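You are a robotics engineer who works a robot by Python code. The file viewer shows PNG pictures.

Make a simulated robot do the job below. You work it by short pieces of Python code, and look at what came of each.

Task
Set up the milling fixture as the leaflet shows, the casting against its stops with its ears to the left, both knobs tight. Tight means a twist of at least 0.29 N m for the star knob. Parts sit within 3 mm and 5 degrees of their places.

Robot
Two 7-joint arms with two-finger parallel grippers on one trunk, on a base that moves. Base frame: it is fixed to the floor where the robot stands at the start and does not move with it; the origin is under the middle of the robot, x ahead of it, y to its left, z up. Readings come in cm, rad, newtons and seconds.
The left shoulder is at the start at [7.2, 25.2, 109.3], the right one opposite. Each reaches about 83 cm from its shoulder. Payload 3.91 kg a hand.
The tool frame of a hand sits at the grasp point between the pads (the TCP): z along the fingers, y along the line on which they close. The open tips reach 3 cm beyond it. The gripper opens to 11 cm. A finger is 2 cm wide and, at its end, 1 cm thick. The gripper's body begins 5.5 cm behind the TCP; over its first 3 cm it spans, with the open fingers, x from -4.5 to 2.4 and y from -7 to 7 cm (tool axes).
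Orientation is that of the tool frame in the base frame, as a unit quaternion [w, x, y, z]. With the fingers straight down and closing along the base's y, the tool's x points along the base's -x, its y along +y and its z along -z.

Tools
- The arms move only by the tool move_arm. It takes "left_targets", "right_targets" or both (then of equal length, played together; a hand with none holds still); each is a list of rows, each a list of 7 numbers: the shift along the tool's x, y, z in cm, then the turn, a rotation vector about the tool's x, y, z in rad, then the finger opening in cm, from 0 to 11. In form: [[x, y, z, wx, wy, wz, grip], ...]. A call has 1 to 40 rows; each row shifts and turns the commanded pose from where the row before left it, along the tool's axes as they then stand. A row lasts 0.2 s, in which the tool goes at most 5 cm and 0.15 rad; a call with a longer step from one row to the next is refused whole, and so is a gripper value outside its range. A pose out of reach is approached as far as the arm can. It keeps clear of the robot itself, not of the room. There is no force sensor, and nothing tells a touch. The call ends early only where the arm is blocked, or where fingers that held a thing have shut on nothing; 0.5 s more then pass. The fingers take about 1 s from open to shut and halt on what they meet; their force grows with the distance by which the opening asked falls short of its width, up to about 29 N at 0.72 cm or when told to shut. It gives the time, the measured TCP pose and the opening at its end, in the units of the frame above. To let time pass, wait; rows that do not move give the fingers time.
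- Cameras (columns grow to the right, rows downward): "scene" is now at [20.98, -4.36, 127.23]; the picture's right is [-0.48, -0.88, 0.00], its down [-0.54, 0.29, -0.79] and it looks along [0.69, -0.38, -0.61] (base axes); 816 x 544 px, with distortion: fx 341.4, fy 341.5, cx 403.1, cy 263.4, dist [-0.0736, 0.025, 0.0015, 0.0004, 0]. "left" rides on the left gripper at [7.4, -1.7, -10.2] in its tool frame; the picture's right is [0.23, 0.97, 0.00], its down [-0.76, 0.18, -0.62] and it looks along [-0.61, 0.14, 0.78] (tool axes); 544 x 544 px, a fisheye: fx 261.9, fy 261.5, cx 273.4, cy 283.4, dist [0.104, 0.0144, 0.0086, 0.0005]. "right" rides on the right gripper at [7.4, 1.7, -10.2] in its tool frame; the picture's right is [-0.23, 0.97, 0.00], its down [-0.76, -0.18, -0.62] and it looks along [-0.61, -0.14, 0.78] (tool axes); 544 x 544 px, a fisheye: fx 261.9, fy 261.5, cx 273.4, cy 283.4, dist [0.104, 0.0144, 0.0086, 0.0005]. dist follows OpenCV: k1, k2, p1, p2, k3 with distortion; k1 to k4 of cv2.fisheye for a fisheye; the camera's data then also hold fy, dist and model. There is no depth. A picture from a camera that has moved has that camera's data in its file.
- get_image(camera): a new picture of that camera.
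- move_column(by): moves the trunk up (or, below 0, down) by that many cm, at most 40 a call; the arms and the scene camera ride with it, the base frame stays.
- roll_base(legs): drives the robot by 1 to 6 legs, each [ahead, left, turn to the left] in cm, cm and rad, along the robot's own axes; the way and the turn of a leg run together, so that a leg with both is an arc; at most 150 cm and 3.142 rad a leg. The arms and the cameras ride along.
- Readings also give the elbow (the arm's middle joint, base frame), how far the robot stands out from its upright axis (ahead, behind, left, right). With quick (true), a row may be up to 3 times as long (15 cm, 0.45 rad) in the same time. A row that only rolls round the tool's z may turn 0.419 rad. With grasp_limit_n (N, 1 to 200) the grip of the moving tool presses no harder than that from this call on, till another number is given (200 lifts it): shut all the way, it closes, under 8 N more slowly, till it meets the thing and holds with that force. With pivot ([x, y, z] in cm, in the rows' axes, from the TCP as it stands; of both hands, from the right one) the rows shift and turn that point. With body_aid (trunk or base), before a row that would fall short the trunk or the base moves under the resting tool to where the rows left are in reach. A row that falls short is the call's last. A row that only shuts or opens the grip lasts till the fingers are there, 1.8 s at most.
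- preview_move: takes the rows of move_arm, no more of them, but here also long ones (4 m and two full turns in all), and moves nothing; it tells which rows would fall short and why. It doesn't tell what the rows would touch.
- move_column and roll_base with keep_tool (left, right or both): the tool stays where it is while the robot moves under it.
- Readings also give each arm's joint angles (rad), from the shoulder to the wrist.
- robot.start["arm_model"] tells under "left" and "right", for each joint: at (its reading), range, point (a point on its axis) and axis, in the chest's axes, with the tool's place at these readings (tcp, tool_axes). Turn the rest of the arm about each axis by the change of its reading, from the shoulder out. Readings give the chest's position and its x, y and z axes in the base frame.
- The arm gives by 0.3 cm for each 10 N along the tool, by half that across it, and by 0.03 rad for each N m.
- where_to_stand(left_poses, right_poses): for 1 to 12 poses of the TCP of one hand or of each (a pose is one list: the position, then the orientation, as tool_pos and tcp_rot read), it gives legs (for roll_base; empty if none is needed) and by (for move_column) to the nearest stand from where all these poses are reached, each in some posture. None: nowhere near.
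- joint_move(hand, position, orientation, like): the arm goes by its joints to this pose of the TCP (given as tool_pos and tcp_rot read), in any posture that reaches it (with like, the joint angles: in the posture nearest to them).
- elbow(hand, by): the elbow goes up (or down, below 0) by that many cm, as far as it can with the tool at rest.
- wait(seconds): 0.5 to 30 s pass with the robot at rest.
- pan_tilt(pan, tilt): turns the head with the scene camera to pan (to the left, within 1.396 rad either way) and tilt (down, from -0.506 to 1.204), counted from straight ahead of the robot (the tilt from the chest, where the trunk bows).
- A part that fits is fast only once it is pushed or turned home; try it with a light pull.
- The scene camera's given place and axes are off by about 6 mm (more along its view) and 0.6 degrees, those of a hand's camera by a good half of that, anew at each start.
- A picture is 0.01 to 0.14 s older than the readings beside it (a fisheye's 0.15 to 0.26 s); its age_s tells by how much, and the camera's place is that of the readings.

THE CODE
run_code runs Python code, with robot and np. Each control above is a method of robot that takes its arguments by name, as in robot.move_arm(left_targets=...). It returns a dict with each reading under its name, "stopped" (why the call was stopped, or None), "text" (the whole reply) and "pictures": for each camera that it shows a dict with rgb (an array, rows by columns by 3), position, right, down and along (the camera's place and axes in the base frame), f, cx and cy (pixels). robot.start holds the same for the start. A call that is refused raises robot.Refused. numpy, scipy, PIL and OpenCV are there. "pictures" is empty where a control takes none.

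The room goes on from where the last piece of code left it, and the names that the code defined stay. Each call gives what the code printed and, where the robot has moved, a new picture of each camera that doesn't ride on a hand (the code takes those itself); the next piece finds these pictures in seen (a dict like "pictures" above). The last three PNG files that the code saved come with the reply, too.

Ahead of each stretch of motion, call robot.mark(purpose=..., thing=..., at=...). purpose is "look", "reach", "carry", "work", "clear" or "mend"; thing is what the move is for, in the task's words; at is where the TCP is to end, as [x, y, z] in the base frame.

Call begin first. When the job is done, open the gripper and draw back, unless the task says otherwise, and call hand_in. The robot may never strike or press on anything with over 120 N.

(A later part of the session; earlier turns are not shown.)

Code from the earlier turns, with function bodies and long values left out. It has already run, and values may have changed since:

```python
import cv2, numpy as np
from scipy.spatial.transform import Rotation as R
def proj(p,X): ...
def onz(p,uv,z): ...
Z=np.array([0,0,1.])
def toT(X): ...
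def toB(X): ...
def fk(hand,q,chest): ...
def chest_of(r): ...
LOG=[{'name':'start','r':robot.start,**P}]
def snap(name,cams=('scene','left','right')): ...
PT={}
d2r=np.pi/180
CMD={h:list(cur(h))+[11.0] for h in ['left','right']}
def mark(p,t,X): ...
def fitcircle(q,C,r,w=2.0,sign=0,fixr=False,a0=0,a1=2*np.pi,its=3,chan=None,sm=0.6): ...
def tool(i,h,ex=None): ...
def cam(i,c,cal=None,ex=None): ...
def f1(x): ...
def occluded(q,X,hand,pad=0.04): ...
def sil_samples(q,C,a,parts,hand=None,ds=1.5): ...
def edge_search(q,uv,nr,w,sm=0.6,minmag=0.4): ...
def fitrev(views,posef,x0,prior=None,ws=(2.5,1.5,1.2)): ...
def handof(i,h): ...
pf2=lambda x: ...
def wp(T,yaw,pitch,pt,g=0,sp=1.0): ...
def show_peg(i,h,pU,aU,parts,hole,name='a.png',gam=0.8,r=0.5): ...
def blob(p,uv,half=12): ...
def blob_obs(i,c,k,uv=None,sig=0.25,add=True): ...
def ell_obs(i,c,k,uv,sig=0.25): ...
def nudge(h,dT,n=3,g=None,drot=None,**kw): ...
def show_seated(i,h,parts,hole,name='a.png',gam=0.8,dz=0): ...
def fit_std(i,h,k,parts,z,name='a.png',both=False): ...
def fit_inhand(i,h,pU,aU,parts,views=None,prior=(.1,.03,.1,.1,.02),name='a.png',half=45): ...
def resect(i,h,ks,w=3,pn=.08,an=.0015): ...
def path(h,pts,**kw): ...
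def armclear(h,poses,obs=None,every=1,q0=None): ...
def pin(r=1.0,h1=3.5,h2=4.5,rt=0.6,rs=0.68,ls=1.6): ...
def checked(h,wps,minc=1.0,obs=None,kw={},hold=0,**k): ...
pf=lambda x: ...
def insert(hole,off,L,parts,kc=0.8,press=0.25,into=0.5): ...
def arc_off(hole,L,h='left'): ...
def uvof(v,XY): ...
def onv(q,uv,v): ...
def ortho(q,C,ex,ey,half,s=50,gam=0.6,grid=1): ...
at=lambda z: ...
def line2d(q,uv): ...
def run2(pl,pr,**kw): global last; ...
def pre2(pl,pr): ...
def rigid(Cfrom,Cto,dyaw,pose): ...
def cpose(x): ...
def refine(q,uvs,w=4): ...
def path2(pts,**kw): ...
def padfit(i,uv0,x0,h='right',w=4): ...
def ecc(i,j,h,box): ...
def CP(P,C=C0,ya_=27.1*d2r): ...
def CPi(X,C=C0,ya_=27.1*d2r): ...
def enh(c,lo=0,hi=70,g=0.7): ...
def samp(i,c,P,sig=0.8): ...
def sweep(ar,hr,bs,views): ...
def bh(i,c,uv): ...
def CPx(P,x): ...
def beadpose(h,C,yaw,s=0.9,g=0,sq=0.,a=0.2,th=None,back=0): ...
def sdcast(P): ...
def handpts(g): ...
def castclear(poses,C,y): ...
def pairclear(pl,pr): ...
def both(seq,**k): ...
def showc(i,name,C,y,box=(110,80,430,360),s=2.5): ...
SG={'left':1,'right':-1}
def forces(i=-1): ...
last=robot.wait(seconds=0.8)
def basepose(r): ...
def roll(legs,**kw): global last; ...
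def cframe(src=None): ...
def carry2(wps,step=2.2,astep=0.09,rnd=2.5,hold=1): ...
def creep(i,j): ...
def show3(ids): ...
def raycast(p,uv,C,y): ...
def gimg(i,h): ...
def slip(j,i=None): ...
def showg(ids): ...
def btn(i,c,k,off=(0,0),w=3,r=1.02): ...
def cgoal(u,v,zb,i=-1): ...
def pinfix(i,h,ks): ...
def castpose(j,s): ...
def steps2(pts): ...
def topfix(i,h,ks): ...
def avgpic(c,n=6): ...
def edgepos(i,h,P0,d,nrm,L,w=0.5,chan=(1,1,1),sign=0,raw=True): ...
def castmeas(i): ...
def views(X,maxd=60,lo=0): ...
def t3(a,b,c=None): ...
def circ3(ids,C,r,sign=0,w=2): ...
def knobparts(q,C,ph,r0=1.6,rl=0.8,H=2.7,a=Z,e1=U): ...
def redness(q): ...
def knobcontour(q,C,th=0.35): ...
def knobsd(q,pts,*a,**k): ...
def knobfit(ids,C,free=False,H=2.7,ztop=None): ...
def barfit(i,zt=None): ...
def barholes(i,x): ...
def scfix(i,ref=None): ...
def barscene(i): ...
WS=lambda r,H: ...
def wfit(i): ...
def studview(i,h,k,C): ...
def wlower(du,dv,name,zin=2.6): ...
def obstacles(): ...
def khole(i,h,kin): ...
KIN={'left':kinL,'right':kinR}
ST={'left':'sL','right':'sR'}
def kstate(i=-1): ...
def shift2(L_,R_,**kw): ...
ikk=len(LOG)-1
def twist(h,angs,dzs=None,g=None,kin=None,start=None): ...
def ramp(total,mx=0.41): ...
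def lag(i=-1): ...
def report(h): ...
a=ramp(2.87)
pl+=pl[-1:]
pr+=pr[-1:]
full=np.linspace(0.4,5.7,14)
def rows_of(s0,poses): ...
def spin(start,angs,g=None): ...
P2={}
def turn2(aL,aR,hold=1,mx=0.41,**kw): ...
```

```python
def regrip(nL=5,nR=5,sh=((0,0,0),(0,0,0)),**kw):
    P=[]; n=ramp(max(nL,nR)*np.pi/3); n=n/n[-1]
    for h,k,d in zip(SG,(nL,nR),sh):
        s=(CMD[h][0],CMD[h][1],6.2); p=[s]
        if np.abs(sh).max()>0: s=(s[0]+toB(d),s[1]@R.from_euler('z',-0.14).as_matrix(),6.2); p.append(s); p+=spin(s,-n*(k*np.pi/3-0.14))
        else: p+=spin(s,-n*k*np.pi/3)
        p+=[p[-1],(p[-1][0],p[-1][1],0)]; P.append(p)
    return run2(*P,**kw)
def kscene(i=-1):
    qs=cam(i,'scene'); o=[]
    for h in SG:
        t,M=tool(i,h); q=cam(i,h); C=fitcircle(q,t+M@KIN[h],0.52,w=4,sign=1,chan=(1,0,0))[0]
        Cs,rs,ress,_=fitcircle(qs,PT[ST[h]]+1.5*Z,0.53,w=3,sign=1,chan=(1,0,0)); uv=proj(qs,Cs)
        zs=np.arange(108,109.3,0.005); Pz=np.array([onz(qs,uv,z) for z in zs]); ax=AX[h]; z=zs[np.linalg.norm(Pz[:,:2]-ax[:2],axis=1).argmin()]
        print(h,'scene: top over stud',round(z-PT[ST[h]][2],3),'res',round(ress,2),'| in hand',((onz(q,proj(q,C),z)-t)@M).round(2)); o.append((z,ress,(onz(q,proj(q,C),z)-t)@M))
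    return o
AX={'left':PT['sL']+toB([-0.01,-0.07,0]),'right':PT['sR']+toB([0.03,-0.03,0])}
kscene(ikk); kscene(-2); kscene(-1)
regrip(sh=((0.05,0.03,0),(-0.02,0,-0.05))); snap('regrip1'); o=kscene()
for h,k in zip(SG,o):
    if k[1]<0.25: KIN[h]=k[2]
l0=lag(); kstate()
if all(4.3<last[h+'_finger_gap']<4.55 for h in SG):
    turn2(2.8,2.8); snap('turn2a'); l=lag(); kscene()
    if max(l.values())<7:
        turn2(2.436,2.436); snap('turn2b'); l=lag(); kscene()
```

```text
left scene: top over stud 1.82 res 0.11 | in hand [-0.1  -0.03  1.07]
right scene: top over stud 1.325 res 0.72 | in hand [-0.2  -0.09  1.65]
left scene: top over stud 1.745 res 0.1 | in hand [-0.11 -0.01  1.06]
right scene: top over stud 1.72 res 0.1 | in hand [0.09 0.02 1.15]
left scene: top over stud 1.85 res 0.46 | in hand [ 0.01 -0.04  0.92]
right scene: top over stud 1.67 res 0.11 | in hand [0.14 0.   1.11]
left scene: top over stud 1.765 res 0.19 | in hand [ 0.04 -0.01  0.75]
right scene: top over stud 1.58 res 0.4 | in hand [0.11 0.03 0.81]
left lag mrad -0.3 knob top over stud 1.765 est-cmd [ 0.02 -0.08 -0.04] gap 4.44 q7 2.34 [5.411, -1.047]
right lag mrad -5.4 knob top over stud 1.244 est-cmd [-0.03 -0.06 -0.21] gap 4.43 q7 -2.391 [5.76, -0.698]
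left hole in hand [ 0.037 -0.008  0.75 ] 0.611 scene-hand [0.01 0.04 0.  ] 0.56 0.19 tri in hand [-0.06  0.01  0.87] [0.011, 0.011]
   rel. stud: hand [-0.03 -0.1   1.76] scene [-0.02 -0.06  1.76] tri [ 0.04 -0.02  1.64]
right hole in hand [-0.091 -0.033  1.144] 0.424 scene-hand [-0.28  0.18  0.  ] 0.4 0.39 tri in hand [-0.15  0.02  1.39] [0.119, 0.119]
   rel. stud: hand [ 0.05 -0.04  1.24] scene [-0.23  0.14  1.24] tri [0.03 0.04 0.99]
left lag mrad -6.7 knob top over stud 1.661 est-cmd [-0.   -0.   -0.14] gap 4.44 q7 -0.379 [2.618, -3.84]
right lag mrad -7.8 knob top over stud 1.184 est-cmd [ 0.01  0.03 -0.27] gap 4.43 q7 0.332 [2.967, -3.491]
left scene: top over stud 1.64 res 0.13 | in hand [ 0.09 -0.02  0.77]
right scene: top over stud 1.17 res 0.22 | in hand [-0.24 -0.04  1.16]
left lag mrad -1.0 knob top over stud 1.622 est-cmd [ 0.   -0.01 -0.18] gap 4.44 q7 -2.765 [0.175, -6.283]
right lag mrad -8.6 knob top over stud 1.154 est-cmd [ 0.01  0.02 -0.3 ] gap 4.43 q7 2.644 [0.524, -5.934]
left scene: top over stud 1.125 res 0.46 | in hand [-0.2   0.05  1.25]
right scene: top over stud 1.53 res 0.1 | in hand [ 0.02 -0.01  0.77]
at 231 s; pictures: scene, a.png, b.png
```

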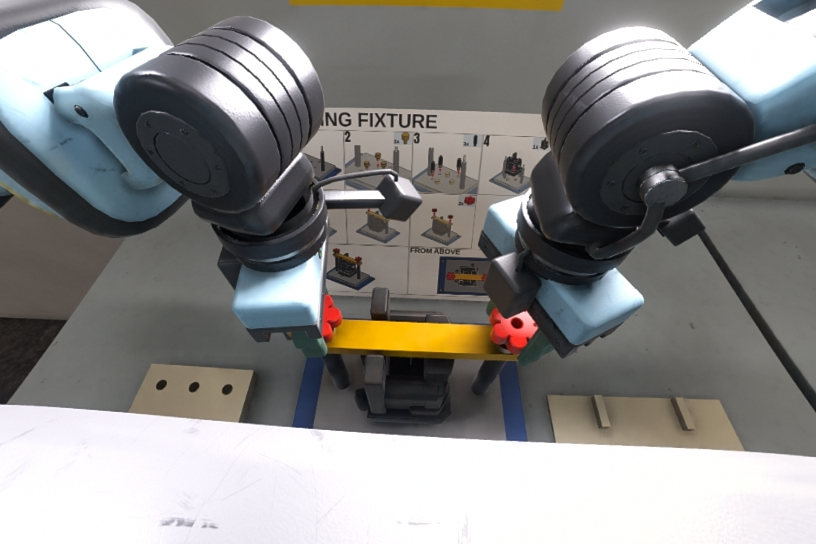

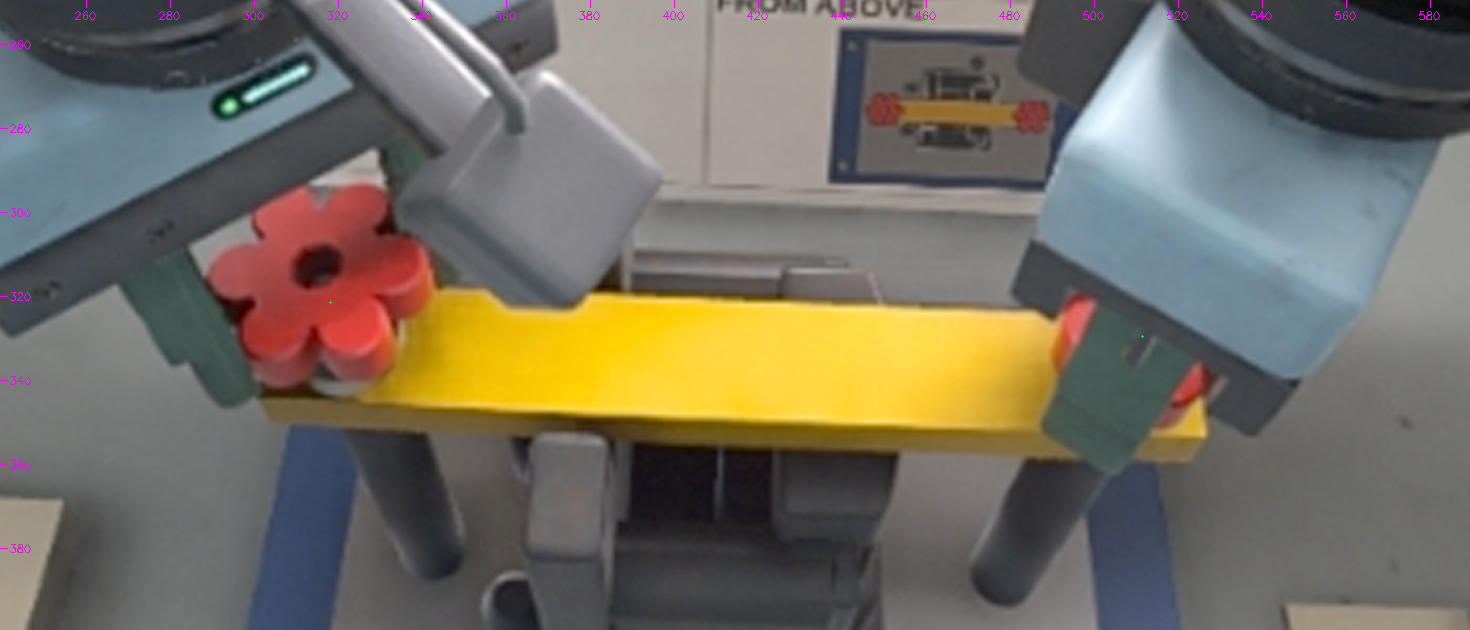

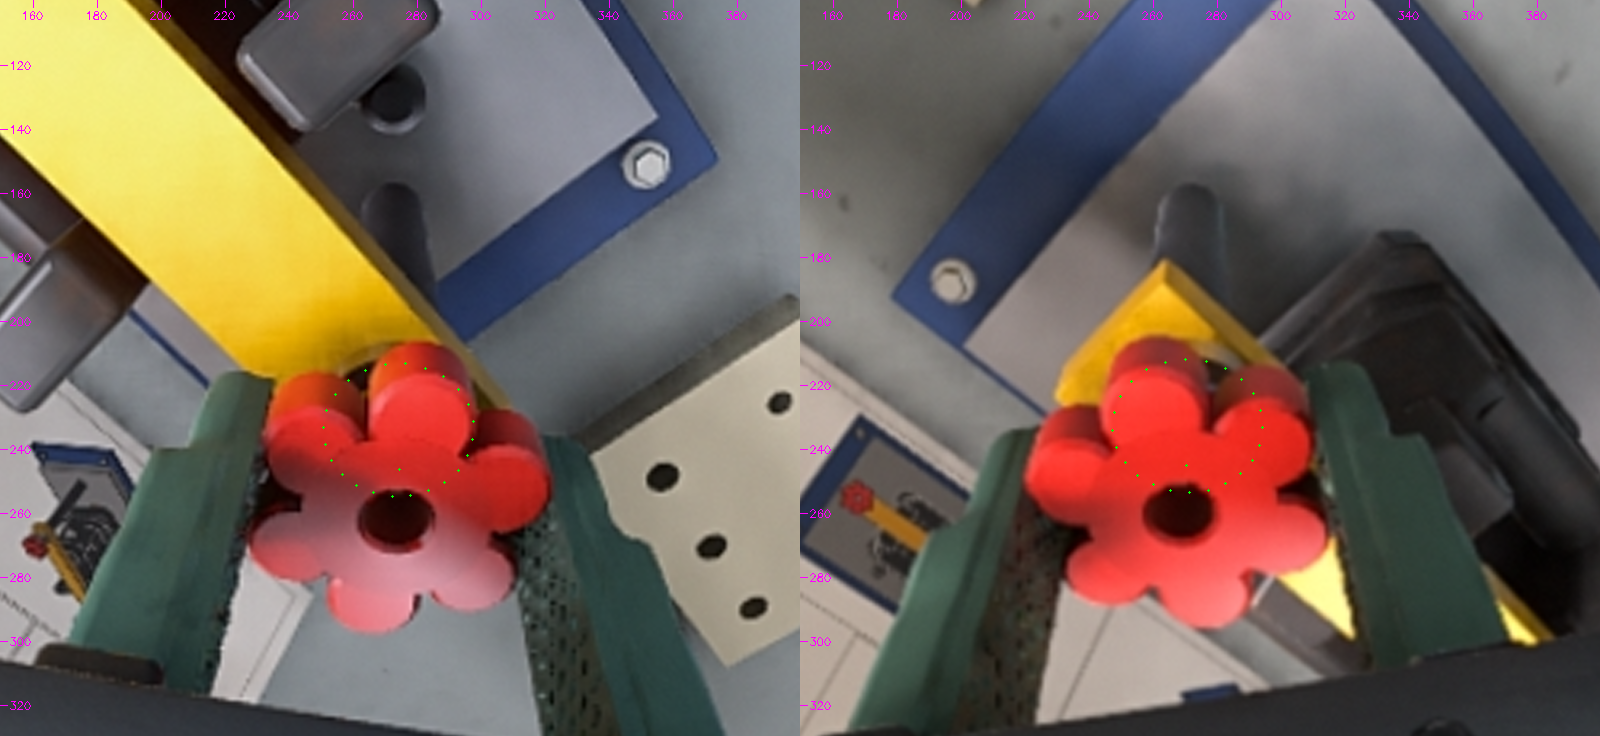

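```python
regrip(grasp_limit_n=22); snap('regrip2'); o=kscene()
KIN={'left':np.array([0,0,0.9]),'right':np.array([0,0,0.95])}
l0=lag()
assert all(4.3<last[h+'_finger_gap']<4.6 for h in SG)
g0={h:last[h+'_finger_gap'] for h in SG}
for k,a in enumerate((2.1,1.7,1.436)):
    turn2(a,a); snap('turn3'+'abc'[k]); l=lag(); kscene()
    if max(l.values())>5 or last['stopped'] or max(last[h+'_finger_gap']-g0[h] for h in SG)>0.03: break
kstate()
```

```text
left scene: top over stud 1.62 res 0.22 | in hand [ 0.15 -0.01  1.07]
right scene: top over stud 1.605 res 0.44 | in hand [0.21 0.01 0.87]
left lag mrad -1.7 knob top over stud 1.794 est-cmd [0.18 0.06 0.14] gap 4.46 q7 2.335 [5.411, -1.047]
right lag mrad -1.4 knob top over stud 1.523 est-cmd [ 0.04  0.14 -0.12] gap 4.47 q7 -2.384 [5.76, -0.698]
left lag mrad -1.2 knob top over stud 1.672 est-cmd [-0.02 -0.09  0.02] gap 4.44 q7 0.314 [3.316, -3.142]
right lag mrad -4.9 knob top over stud 1.506 est-cmd [ 0.01 -0.05 -0.14] gap 4.46 q7 -0.339 [3.665, -2.793]
left scene: top over stud 1.495 res 0.25 | in hand [ 0.14 -0.    1.08]
right scene: top over stud 1.48 res 0.1 | in hand [0.15 0.01 0.98]
left lag mrad -2.7 knob top over stud 1.66 est-cmd [-0.1  -0.02  0.01] gap 4.44 q7 -1.356 [1.571, -4.712]
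right lag mrad -2.3 knob top over stud 1.376 est-cmd [-0.08 -0.04 -0.27] gap 4.46 q7 1.299 [1.92, -4.363]
left scene: top over stud 1.535 res 0.11 | in hand [ 0.27 -0.03  1.02]
right scene: top over stud 1.48 res 0.17 | in hand [0.25 0.04 0.85]
left lag mrad -7.3 knob top over stud 1.587 est-cmd [-0.04  0.09 -0.06] gap 4.44 q7 -2.777 [0.175, -6.283]
right lag mrad -7.1 knob top over stud 1.367 est-cmd [-0.05  0.12 -0.28] gap 4.46 q7 2.649 [0.524, -5.934]
left scene: top over stud 1.285 res 0.17 | in hand [ 0.17 -0.01  1.2 ]
right scene: top over stud 1.41 res 0.1 | in hand [0.2  0.   0.91]
left hole in hand [0.18  0.077 0.9  ] 0.595 scene-hand [0.07 0.4  0.  ] 0.63 0.38 tri in hand [-0.07  0.03  0.99] [0.18, 0.18]
   rel. stud: hand [-0.12 -0.09  1.59] scene [-0.05  0.32  1.59] tri [-0.1   0.17  1.49]
right hole in hand [ 0.177 -0.002  0.95 ] 0.516 scene-hand [0.03 0.04 0.  ] 0.56 0.1 tri in hand [ 0.16 -0.03  0.96] [0.023, 0.023]
   rel. stud: hand [ 0.03 -0.07  1.37] scene [ 0.06 -0.04  1.37] tri [ 0.04 -0.05  1.35]
at 241 s; pictures: scene, a.png, b.png
```

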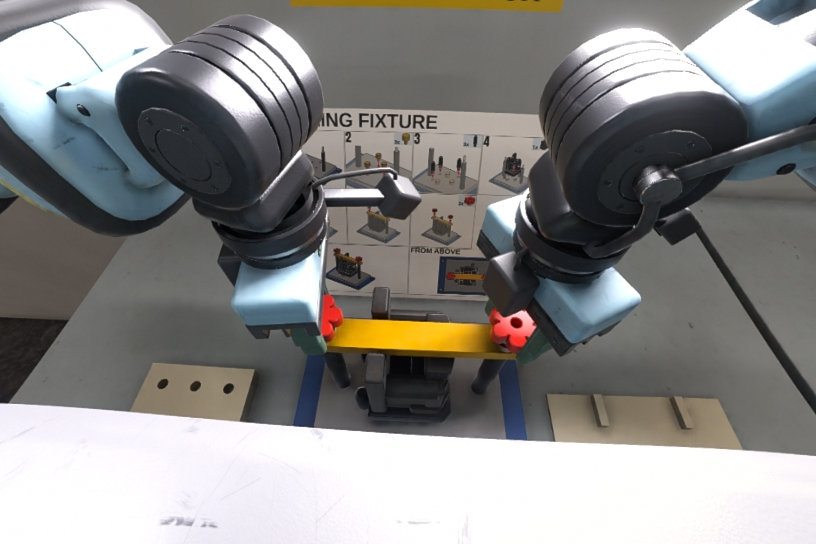

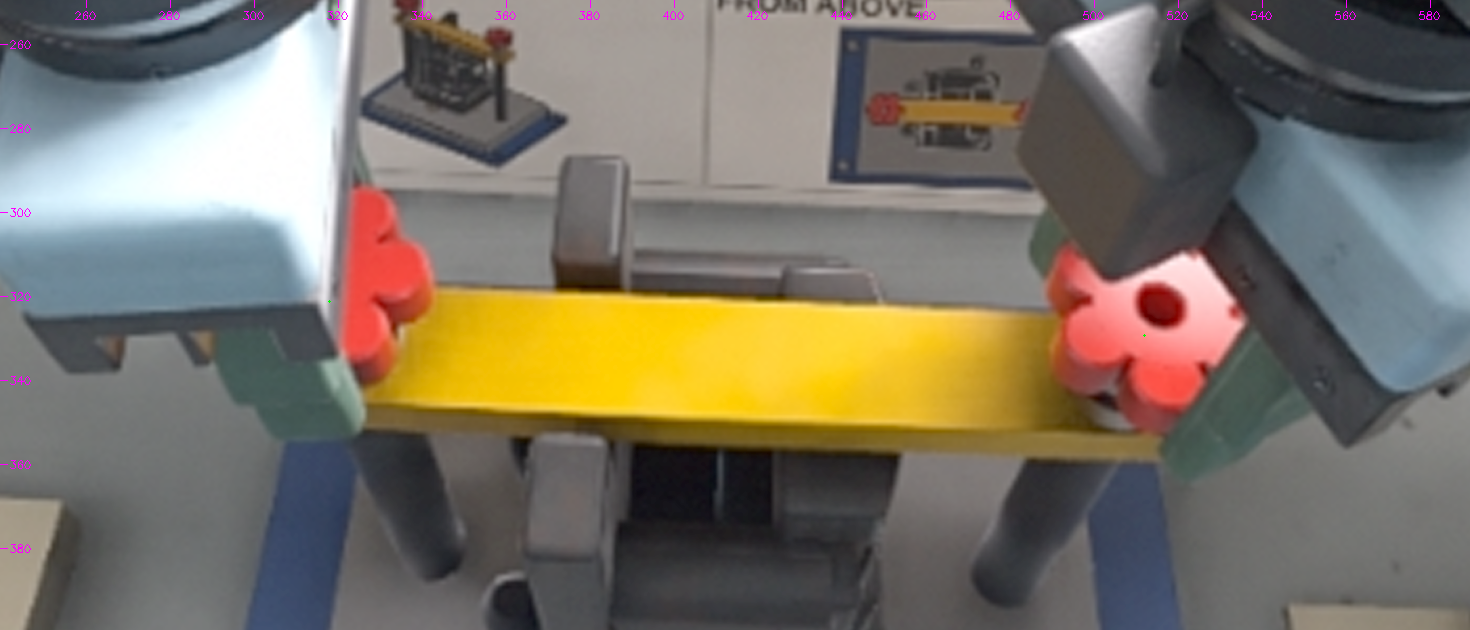

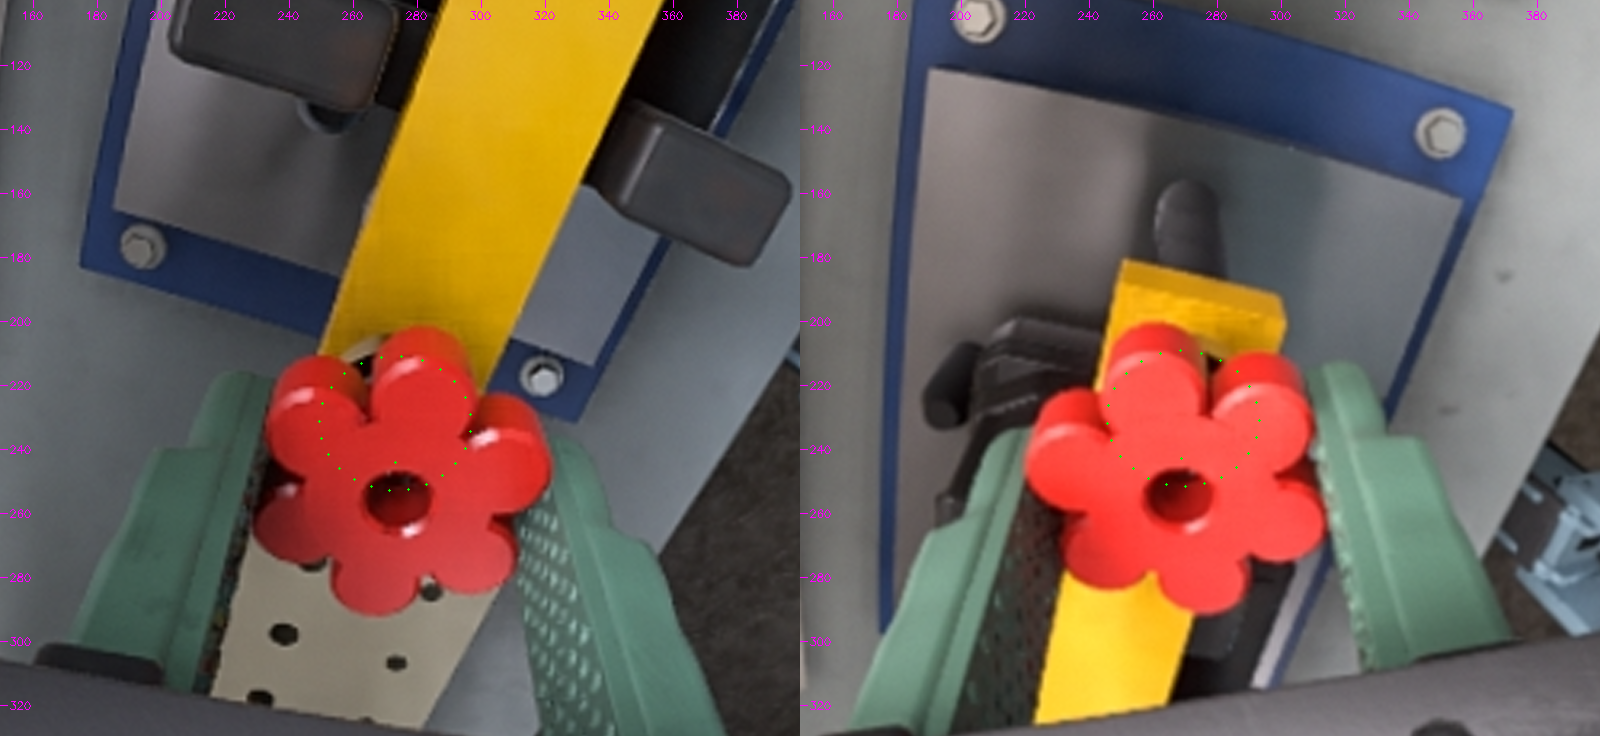

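```python
regrip(sh=((-0.06,-0.04,-0.05),(-0.02,-0.08,-0.05))); snap('regrip3'); o=kscene()
l0=lag()
assert all(4.3<last[h+'_finger_gap']<4.6 for h in SG)
g0={h:last[h+'_finger_gap'] for h in SG}; tot=0
for k,a in enumerate((1.2,0.8,0.8,0.8,0.8,0.8)):
    turn2(a,a); tot+=a; snap('turn4'+'abcdef'[k]); print('turned',tot); l=lag()
    if max(l.values())>4 or last['stopped'] or max(last[h+'_finger_gap']-g0[h] for h in SG)>0.03: break
kscene(); kstate()
```

```text
left scene: top over stud 1.525 res 0.12 | in hand [ 0.11 -0.03  1.  ]
right scene: top over stud 1.315 res 0.46 | in hand [ 0.03 -0.02  1.06]
left lag mrad -0.7 knob top over stud 1.621 est-cmd [0.12 0.07 0.02] gap 4.46 q7 2.347 [5.411, -1.047]
right lag mrad -3.2 knob top over stud 1.421 est-cmd [ 0.05  0.21 -0.17] gap 4.46 q7 -2.381 [5.76, -0.698]
turned 1.2
left lag mrad -0.9 knob top over stud 1.607 est-cmd [0.13 0.04 0.01] gap 4.46 q7 1.189 [4.189, -2.094]
right lag mrad -2.2 knob top over stud 1.411 est-cmd [ 0.06  0.18 -0.18] gap 4.46 q7 -1.21 [4.538, -1.745]
turned 2.0
left lag mrad -4.1 knob top over stud 1.652 est-cmd [ 0.07 -0.02  0.05] gap 4.46 q7 0.405 [3.491, -2.967]
right lag mrad -3.8 knob top over stud 1.429 est-cmd [ 0.08  0.14 -0.17] gap 4.46 q7 -0.431 [3.84, -2.618]
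turned 2.8
left lag mrad -0.6 knob top over stud 1.523 est-cmd [ 0.06 -0.06 -0.08] gap 4.46 q7 -0.368 [2.618, -3.84]
right lag mrad -2.6 knob top over stud 1.238 est-cmd [ 0.03  0.1  -0.36] gap 4.46 q7 0.344 [2.967, -3.491]
turned 3.5999999999999996
left lag mrad -2.9 knob top over stud 1.5 est-cmd [ 0.03  0.02 -0.1 ] gap 4.46 q7 -1.154 [1.92, -4.538]
right lag mrad -2.7 knob top over stud 1.289 est-cmd [ 0.02  0.13 -0.31] gap 4.46 q7 1.115 [2.094, -4.189]
turned 4.3999999999999995
left lag mrad -2.0 knob top over stud 1.504 est-cmd [ 0.02  0.04 -0.1 ] gap 4.46 q7 -1.943 [1.047, -5.411]
right lag mrad -2.3 knob top over stud 1.265 est-cmd [-0.07  0.12 -0.33] gap 4.46 q7 1.871 [1.396, -5.061]
turned 5.199999999999999
left lag mrad -5.7 knob top over stud 1.469 est-cmd [ 0.03  0.09 -0.13] gap 4.46 q7 -2.735 [0.175, -6.109]
right lag mrad -5.9 knob top over stud 1.261 est-cmd [-0.04  0.18 -0.33] gap 4.46 q7 2.623 [0.524, -5.76]
left scene: top over stud 1.4 res 0.41 | in hand [ 0.21 -0.04  0.97]
right scene: top over stud 1.28 res 0.12 | in hand [0.11 0.   0.93]
left hole in hand [ 0.249 -0.054  0.9  ] 0.512 scene-hand [-0.17  0.26  0.  ] 0.5 0.64 tri in hand [-0.03 -0.04  1.2 ] [0.087, 0.087]
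   rel. stud: hand [ 0.05 -0.17  1.47] scene [-0.12  0.09  1.47] tri [-0.01  0.1   1.17]
right hole in hand [ 0.1   -0.002  0.95 ] 0.518 scene-hand [0.06 0.   0.  ] 0.55 0.12 tri in hand [ 0.11 -0.02  0.92] [0.023, 0.023]
   rel. stud: hand [-0.01 -0.03  1.26] scene [ 0.05 -0.03  1.26] tri [ 0.01 -0.03  1.29]
at 252 s; pictures: scene, a.png, b.png
```

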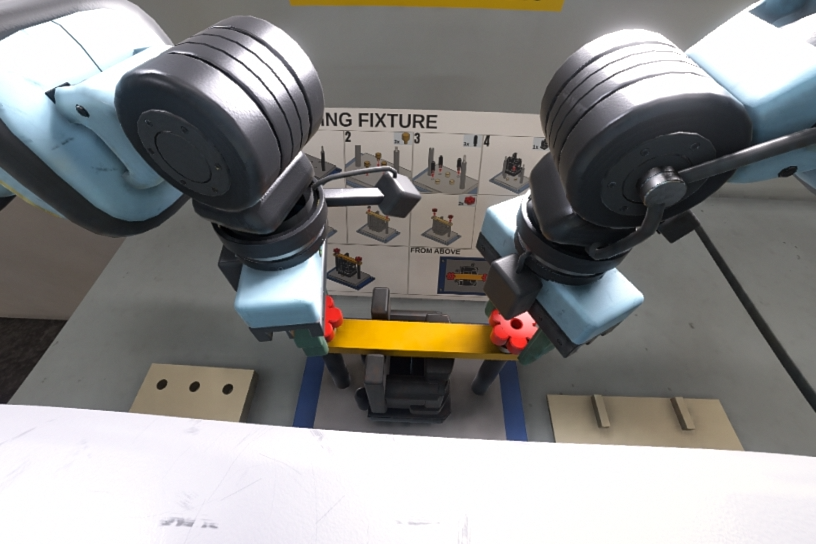

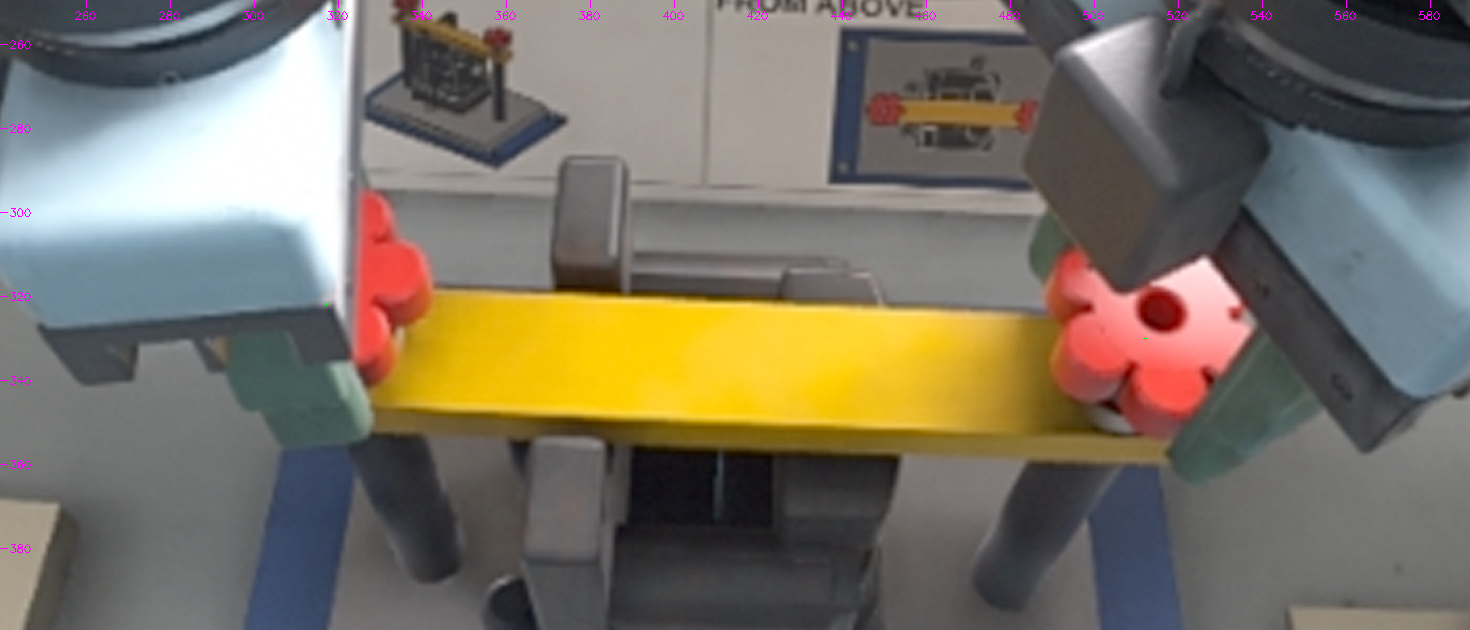

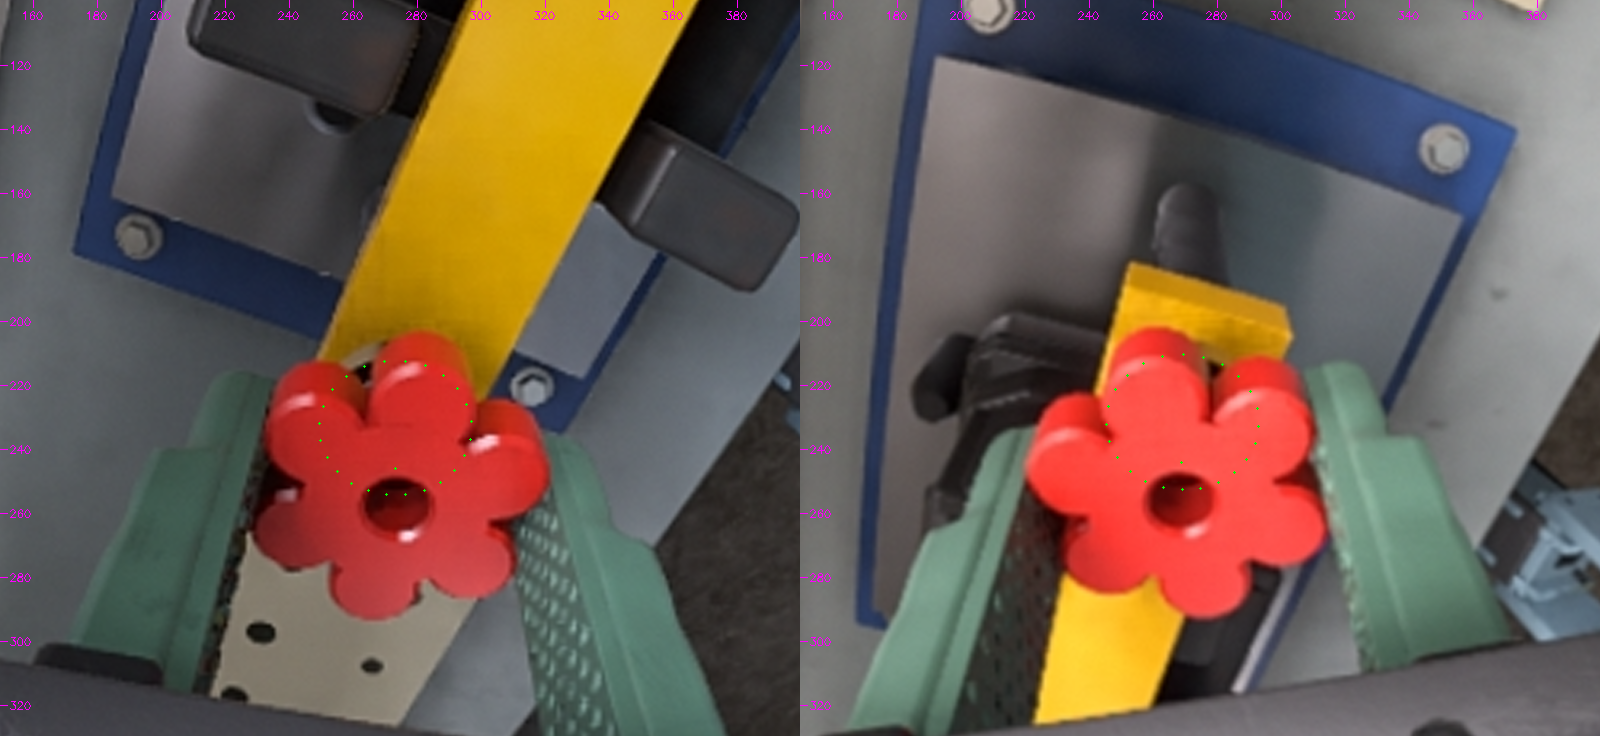

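```python
regrip(sh=((-0.04,-0.04,-0.08),(-0.01,-0.03,-0.08))); snap('regrip4'); o=kscene()
l0=lag()
assert all(4.3<last[h+'_finger_gap']<4.6 for h in SG)
g0={h:last[h+'_finger_gap'] for h in SG}; tot=0
for k,a in enumerate((0.82,)*6):
    turn2(a,a); tot+=a; snap('turn5'+'abcdef'[k]); print('turned',tot); l=lag()
    if max(l.values())>4 or last['stopped'] or max(last[h+'_finger_gap']-g0[h] for h in SG)>0.03: break
kscene(); kstate()
```

```text
left scene: top over stud 1.36 res 0.11 | in hand [ 0.11 -0.06  1.04]
right scene: top over stud 1.29 res 0.39 | in hand [0.04 0.   0.94]
left lag mrad 0.3 knob top over stud 1.499 est-cmd [ 0.14  0.03 -0.02] gap 4.46 q7 2.384 [5.411, -0.873]
right lag mrad -4.2 knob top over stud 1.284 est-cmd [-0.03  0.17 -0.23] gap 4.46 q7 -2.416 [5.76, -0.524]
turned 0.82
left lag mrad -3.7 knob top over stud 1.451 est-cmd [ 0.17  0.08 -0.07] gap 4.46 q7 1.592 [4.712, -1.745]
right lag mrad -3.1 knob top over stud 1.286 est-cmd [-0.03  0.2  -0.23] gap 4.46 q7 -1.614 [5.061, -1.396]
turned 1.64
left lag mrad 0.2 knob top over stud 1.429 est-cmd [ 0.12  0.09 -0.09] gap 4.46 q7 0.801 [3.84, -2.618]
right lag mrad -6.0 knob top over stud 1.304 est-cmd [-0.02  0.2  -0.21] gap 4.46 q7 -0.808 [4.189, -2.269]
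turned 2.46
left lag mrad -0.4 knob top over stud 1.406 est-cmd [ 0.15  0.07 -0.11] gap 4.46 q7 -0.002 [2.967, -3.316]
right lag mrad -1.6 knob top over stud 1.254 est-cmd [ 0.02  0.22 -0.26] gap 4.46 q7 -0.019 [3.316, -2.967]
turned 3.28
left lag mrad -2.5 knob top over stud 1.419 est-cmd [ 0.11  0.07 -0.1 ] gap 4.46 q7 -0.805 [2.269, -4.189]
right lag mrad 0.6 knob top over stud 1.258 est-cmd [ 0.04  0.21 -0.26] gap 4.46 q7 0.771 [2.618, -3.84]
turned 4.1
left lag mrad 1.1 knob top over stud 1.441 est-cmd [ 0.19  0.02 -0.08] gap 4.46 q7 -1.607 [1.396, -5.061]
right lag mrad 0.5 knob top over stud 1.261 est-cmd [ 0.12  0.18 -0.25] gap 4.46 q7 1.557 [1.745, -4.712]
turned 4.92
left lag mrad 11.0 knob top over stud 1.433 est-cmd [ 0.22  0.03 -0.09] gap 4.46 q7 -2.403 [0.524, -5.934]
right lag mrad 5.9 knob top over stud 1.264 est-cmd [ 0.13  0.13 -0.25] gap 4.46 q7 2.328 [0.873, -5.585]
left scene: top over stud 1.365 res 0.48 | in hand [ 0.15 -0.04  0.97]
right scene: top over stud 1.405 res 0.41 | in hand [0.15 0.03 0.81]
left hole in hand [ 0.198 -0.05   0.899] 0.518 scene-hand [0.09 0.29 0.  ] 0.59 0.33 tri in hand [ 0.09 -0.13  0.86] [0.139, 0.139]
   rel. stud: hand [ 0.23 -0.19  1.43] scene [0.33 0.1  1.43] tri [ 0.25 -0.06  1.47]
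right hole in hand [0.066 0.009 0.95 ] 0.51 scene-hand [-0.13  0.04  0.  ] 0.58 0.19 tri in hand [0.01 0.02 1.05] [0.03, 0.03]
   rel. stud: hand [ 0.14 -0.07  1.26] scene [ 0.01 -0.02  1.26] tri [ 0.09 -0.04  1.17]
at 264 s; pictures: scene, a.png, b.png
```

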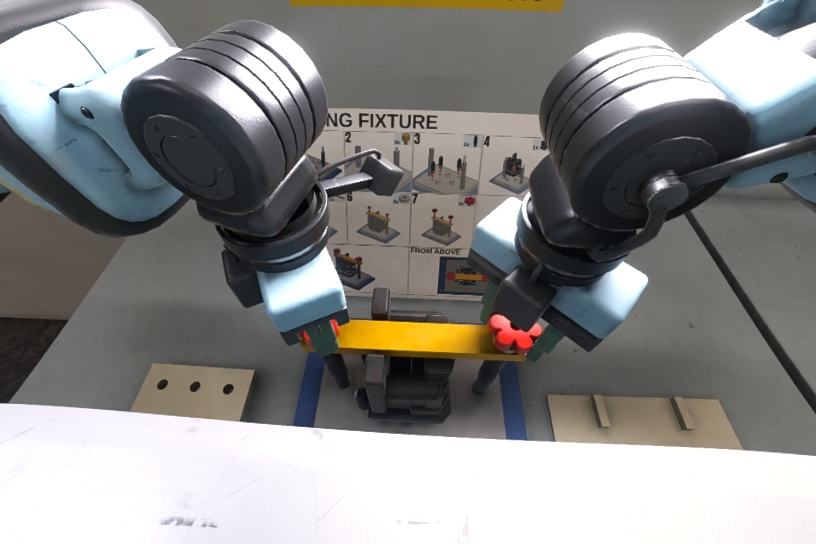

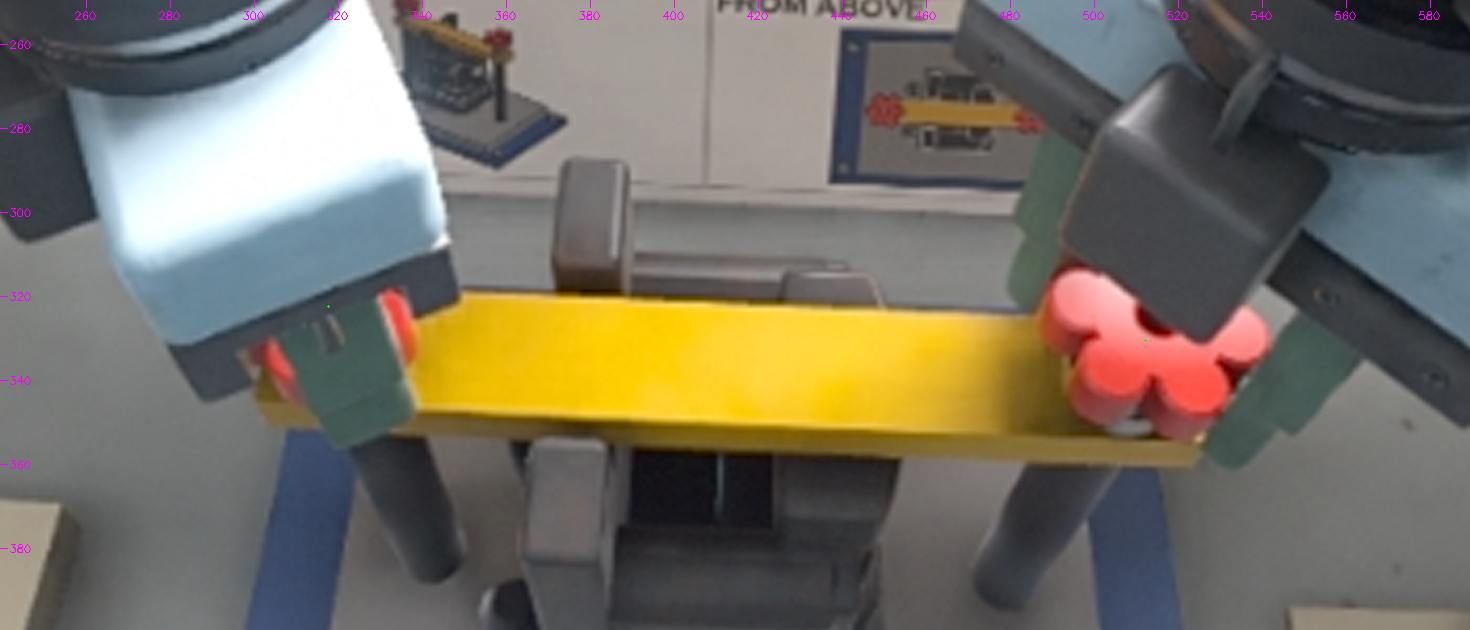

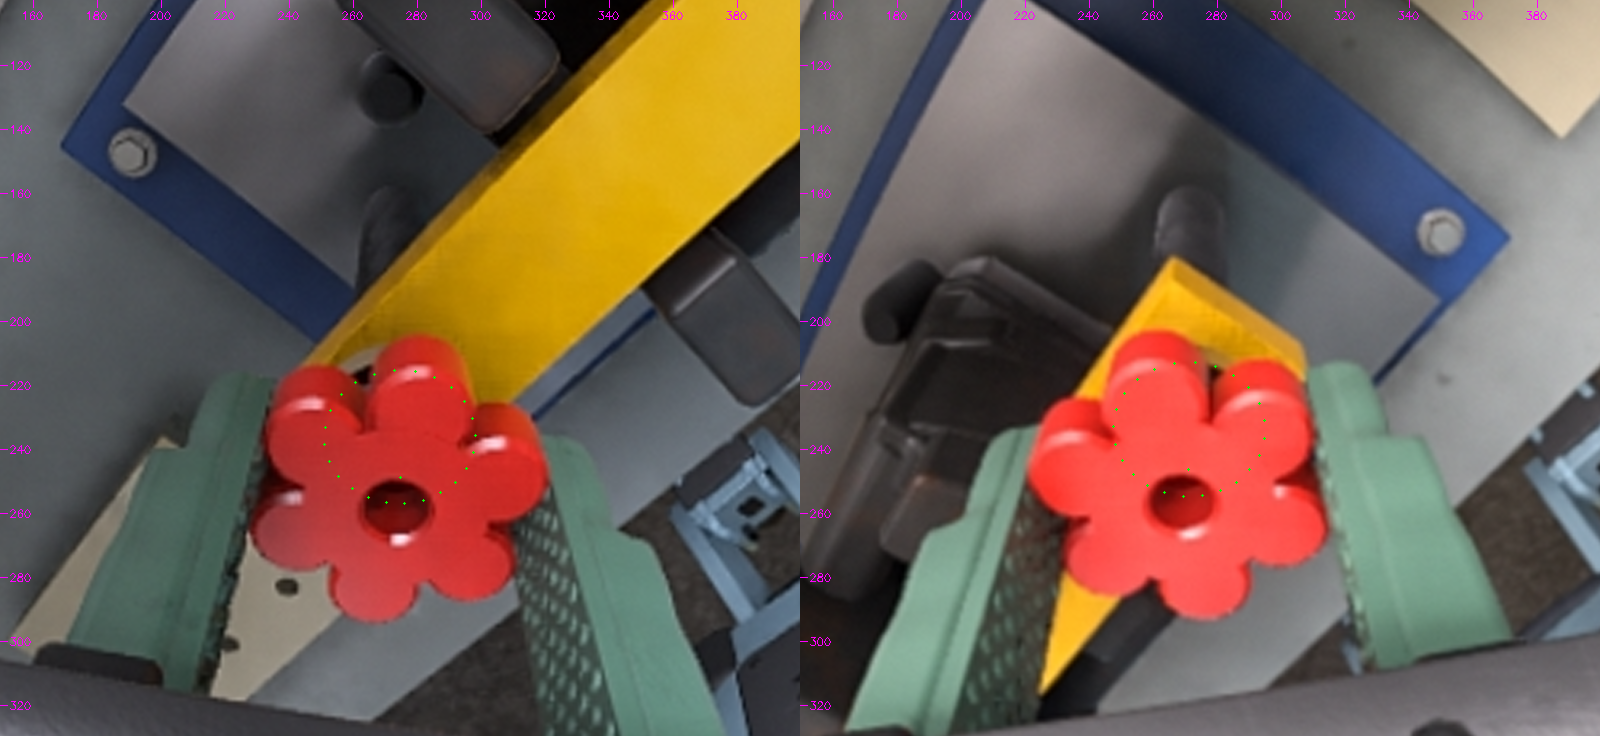

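```python
turn2(0.42,0.55,hold=2,mx=0.15); snap('tight1'); l=lag(); kscene(); kstate()
```

```text
left lag mrad 16.4 knob top over stud 1.382 est-cmd [ 0.14  0.01 -0.14] gap 4.45 q7 -2.808 [0.175, -6.283]
right lag mrad 19.1 knob top over stud 1.278 est-cmd [-0.03  0.36 -0.24] gap 4.66 q7 2.822 [0.349, -6.109]
left scene: top over stud 1.875 res 0.13 | in hand [ 0.47 -0.12  0.41]
right scene: top over stud 1.155 res 0.1 | in hand [ 0.22 -0.01  1.07]
left hole in hand [ 0.155 -0.049  0.899] 0.513 scene-hand [ 0.17 -0.04  0.  ] 0.6 0.44 tri in hand [ 0.28 -0.09  0.69] [0.013, 0.013]
   rel. stud: hand [ 0.08 -0.21  1.38] scene [ 0.25 -0.25  1.38] tri [ 0.13 -0.33  1.6 ]
right hole in hand [0.291 0.007 0.95 ] 0.507 scene-hand [-0.05  0.09  0.  ] 0.56 0.1 tri in hand [ 0.23 -0.01  1.04] [0.003, 0.003]
   rel. stud: hand [ 0.02 -0.07  1.28] scene [-0.03  0.02  1.28] tri [ 0.02 -0.01  1.18]
at 266 s; pictures: scene, a.png, b.png
```

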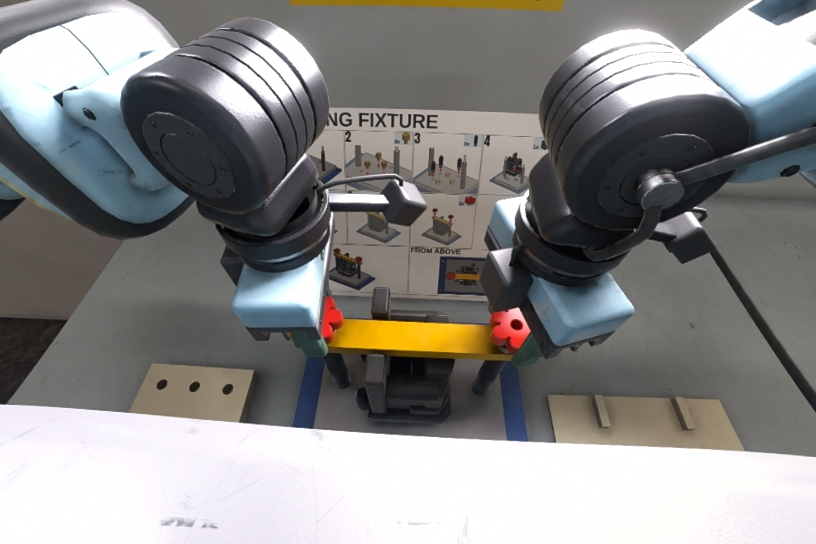

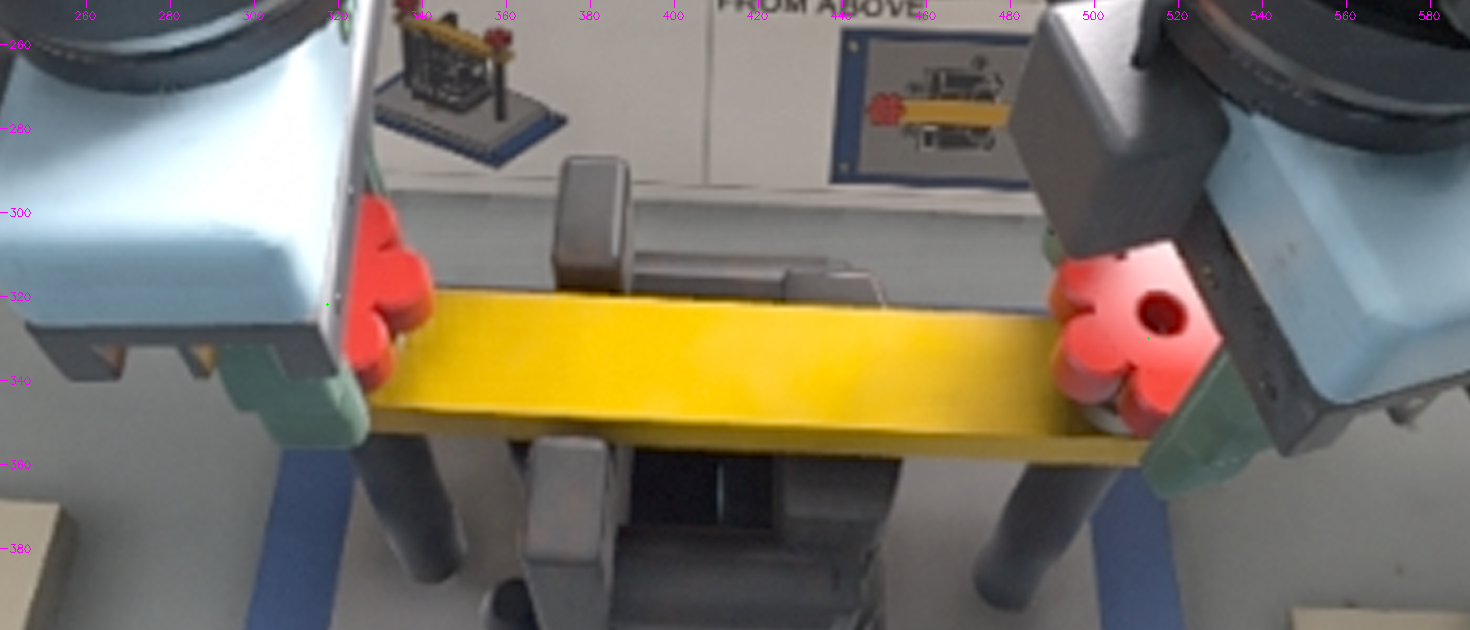

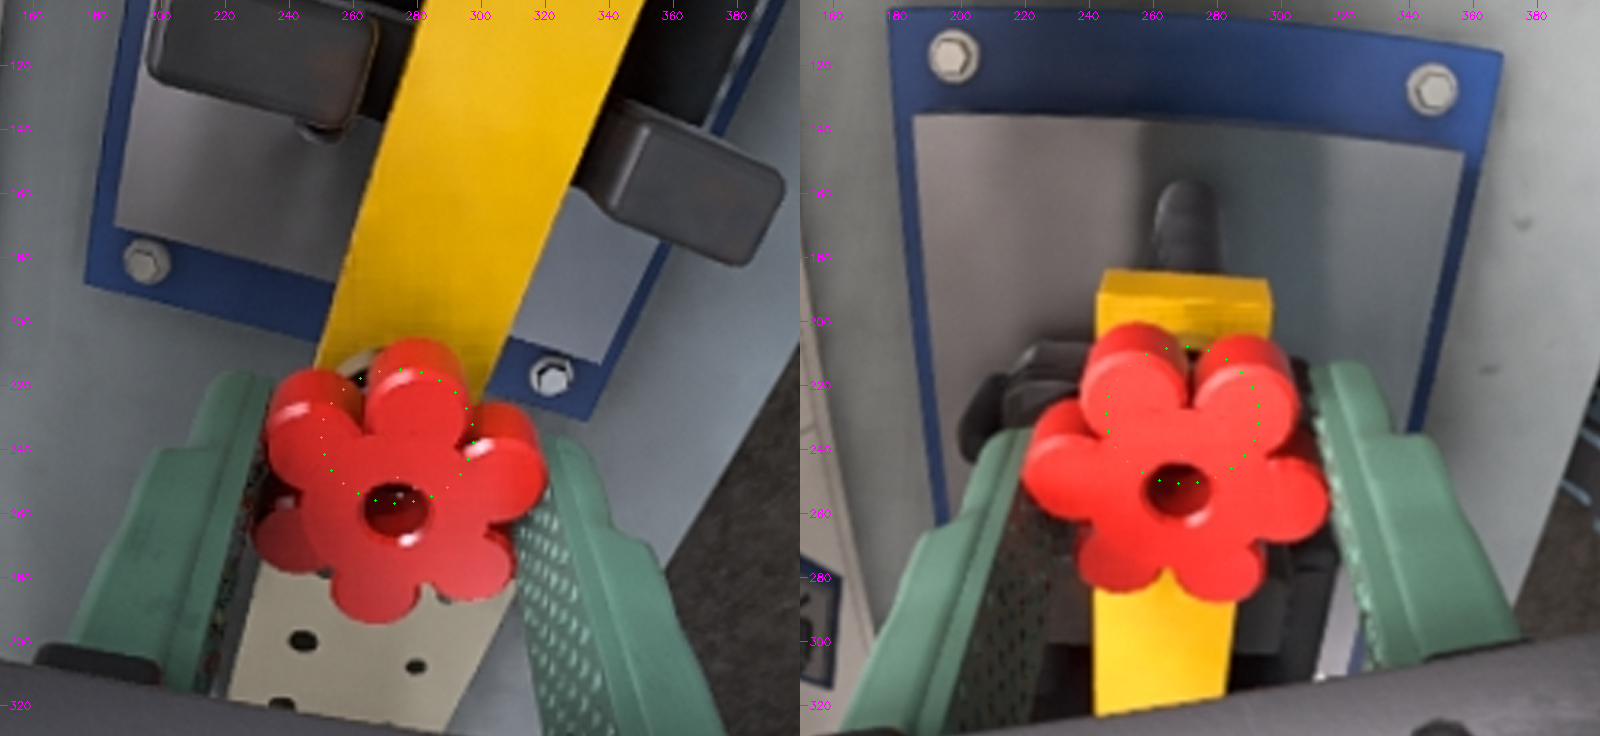

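```python
it=len(LOG)-1
def dq7(i,h,pose):
    r=LOG[i]['r']; ch=chest_of(r); q=np.array(r[h+'_joint angles']); X0,M0,_=fk(h,q,ch); J=[]
    for j in range(7):
        d=np.zeros(7); d[j]=1e-4; X1,M1,_=fk(h,q+d,ch); J.append(np.r_[X1-X0,R.from_matrix(M1@M0.T).as_rotvec()]/1e-4)
    J=np.array(J).T; t,M=tool(i,h); e=np.r_[t-pose[0],R.from_matrix(M@pose[1].T).as_rotvec()]
    dq=np.linalg.pinv(J)@e; return -1e3*dq[6]*np.sign(J[3:,6]@M[:,2])
for h,a in zip(SG,(0.42,0.55)):
    back=[0,a]+[a+0.82*k for k in range(1,7)]
    print(h,[(LOG[it-k]['name'],round(dq7(it-k,h,spin(CMD[h],[-b])[0]),1)) for k,b in enumerate(back)][::-1])
# knob angle in the fingers
def kphase(i,h):
    t,M=tool(i,h); q=cam(i,h); C=fitcircle(q,t+M@[0.15,0,1.03],0.52,w=5,sign=1,chan=(1,0,0))[0]; p=knobcontour(q,C)
    cs=[np.sum(np.minimum(np.abs(knobsd(q,p,C,ph*d2r,1.65,0.82,1.4,e1=M[:,0])),3)) for ph in np.arange(-30,30,1.)]; return np.arange(-30,30,1.)[np.argmin(cs)]
for h in SG: print(h,[kphase(i,h) for i in (it-2,it-1,it)])
```

```text
left [('regrip4', np.float64(-3.0)), ('turn5a', np.float64(-8.0)), ('turn5b', np.float64(-3.0)), ('turn5c', np.float64(-4.8)), ('turn5d', np.float64(-8.1)), ('turn5e', np.float64(-6.5)), ('turn5f', np.float64(4.1)), ('tight1', np.float64(12.4))]
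right [('regrip4', np.float64(-9.8)), ('turn5a', np.float64(-9.7)), ('turn5b', np.float64(-11.7)), ('turn5c', np.float64(-5.5)), ('turn5d', np.float64(-2.5)), ('turn5e', np.float64(-2.5)), ('turn5f', np.float64(0.1)), ('tight1', np.float64(4.8))]
left [np.float64(-1.0), np.float64(0.0), np.float64(1.0)]
right [np.float64(0.0), np.float64(-1.0), np.float64(6.0)]
at 266 s; pictures: none, as the robot has not moved
```

```python
P=[[tuple(CMD[h])]*2+spin(CMD[h],np.array([0.33,0.67,1,1,1])*a) for h,a in zip(SG,(0.1,0.24))]
run2(*P,grasp_limit_n=200); snap('tight2'); l=lag()
for h in SG: print(h,'dq7',round(dq7(len(LOG)-1,h,CMD[h]),1),'phase',kphase(len(LOG)-1,h))
kstate()
```

```text
left lag mrad 18.2 knob top over stud 1.38 est-cmd [ 0.15  0.   -0.14] gap 4.46 q7 -2.908 [0.0, -6.283]
right lag mrad 14.2 knob top over stud 1.254 est-cmd [-0.02  0.15 -0.26] gap 4.86 q7 2.998 [0.175, -6.283]
left dq7 13.4 phase 1.0
right dq7 3.0 phase 23.0
left hole in hand [ 0.159 -0.058  0.899] 0.518 scene-hand [-0.15  0.23  0.  ] 0.67 0.2 tri in hand [-0.11 -0.03  1.22] [0.061, 0.061]
   rel. stud: hand [ 0.09 -0.22  1.38] scene [-0.07  0.01  1.38] tri [0.07 0.06 1.06]
right hole in hand [0.112 0.011 0.95 ] 0.513 scene-hand [ 0.03 -0.01  0.  ] 0.65 0.25 tri in hand [0.12 0.   0.93] [0.013, 0.013]
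   rel. stud: hand [-0.05 -0.11  1.25] scene [-0.02 -0.12  1.25] tri [-0.04 -0.11  1.27]
at 267 s; pictures: scene, a.png, b.png
```

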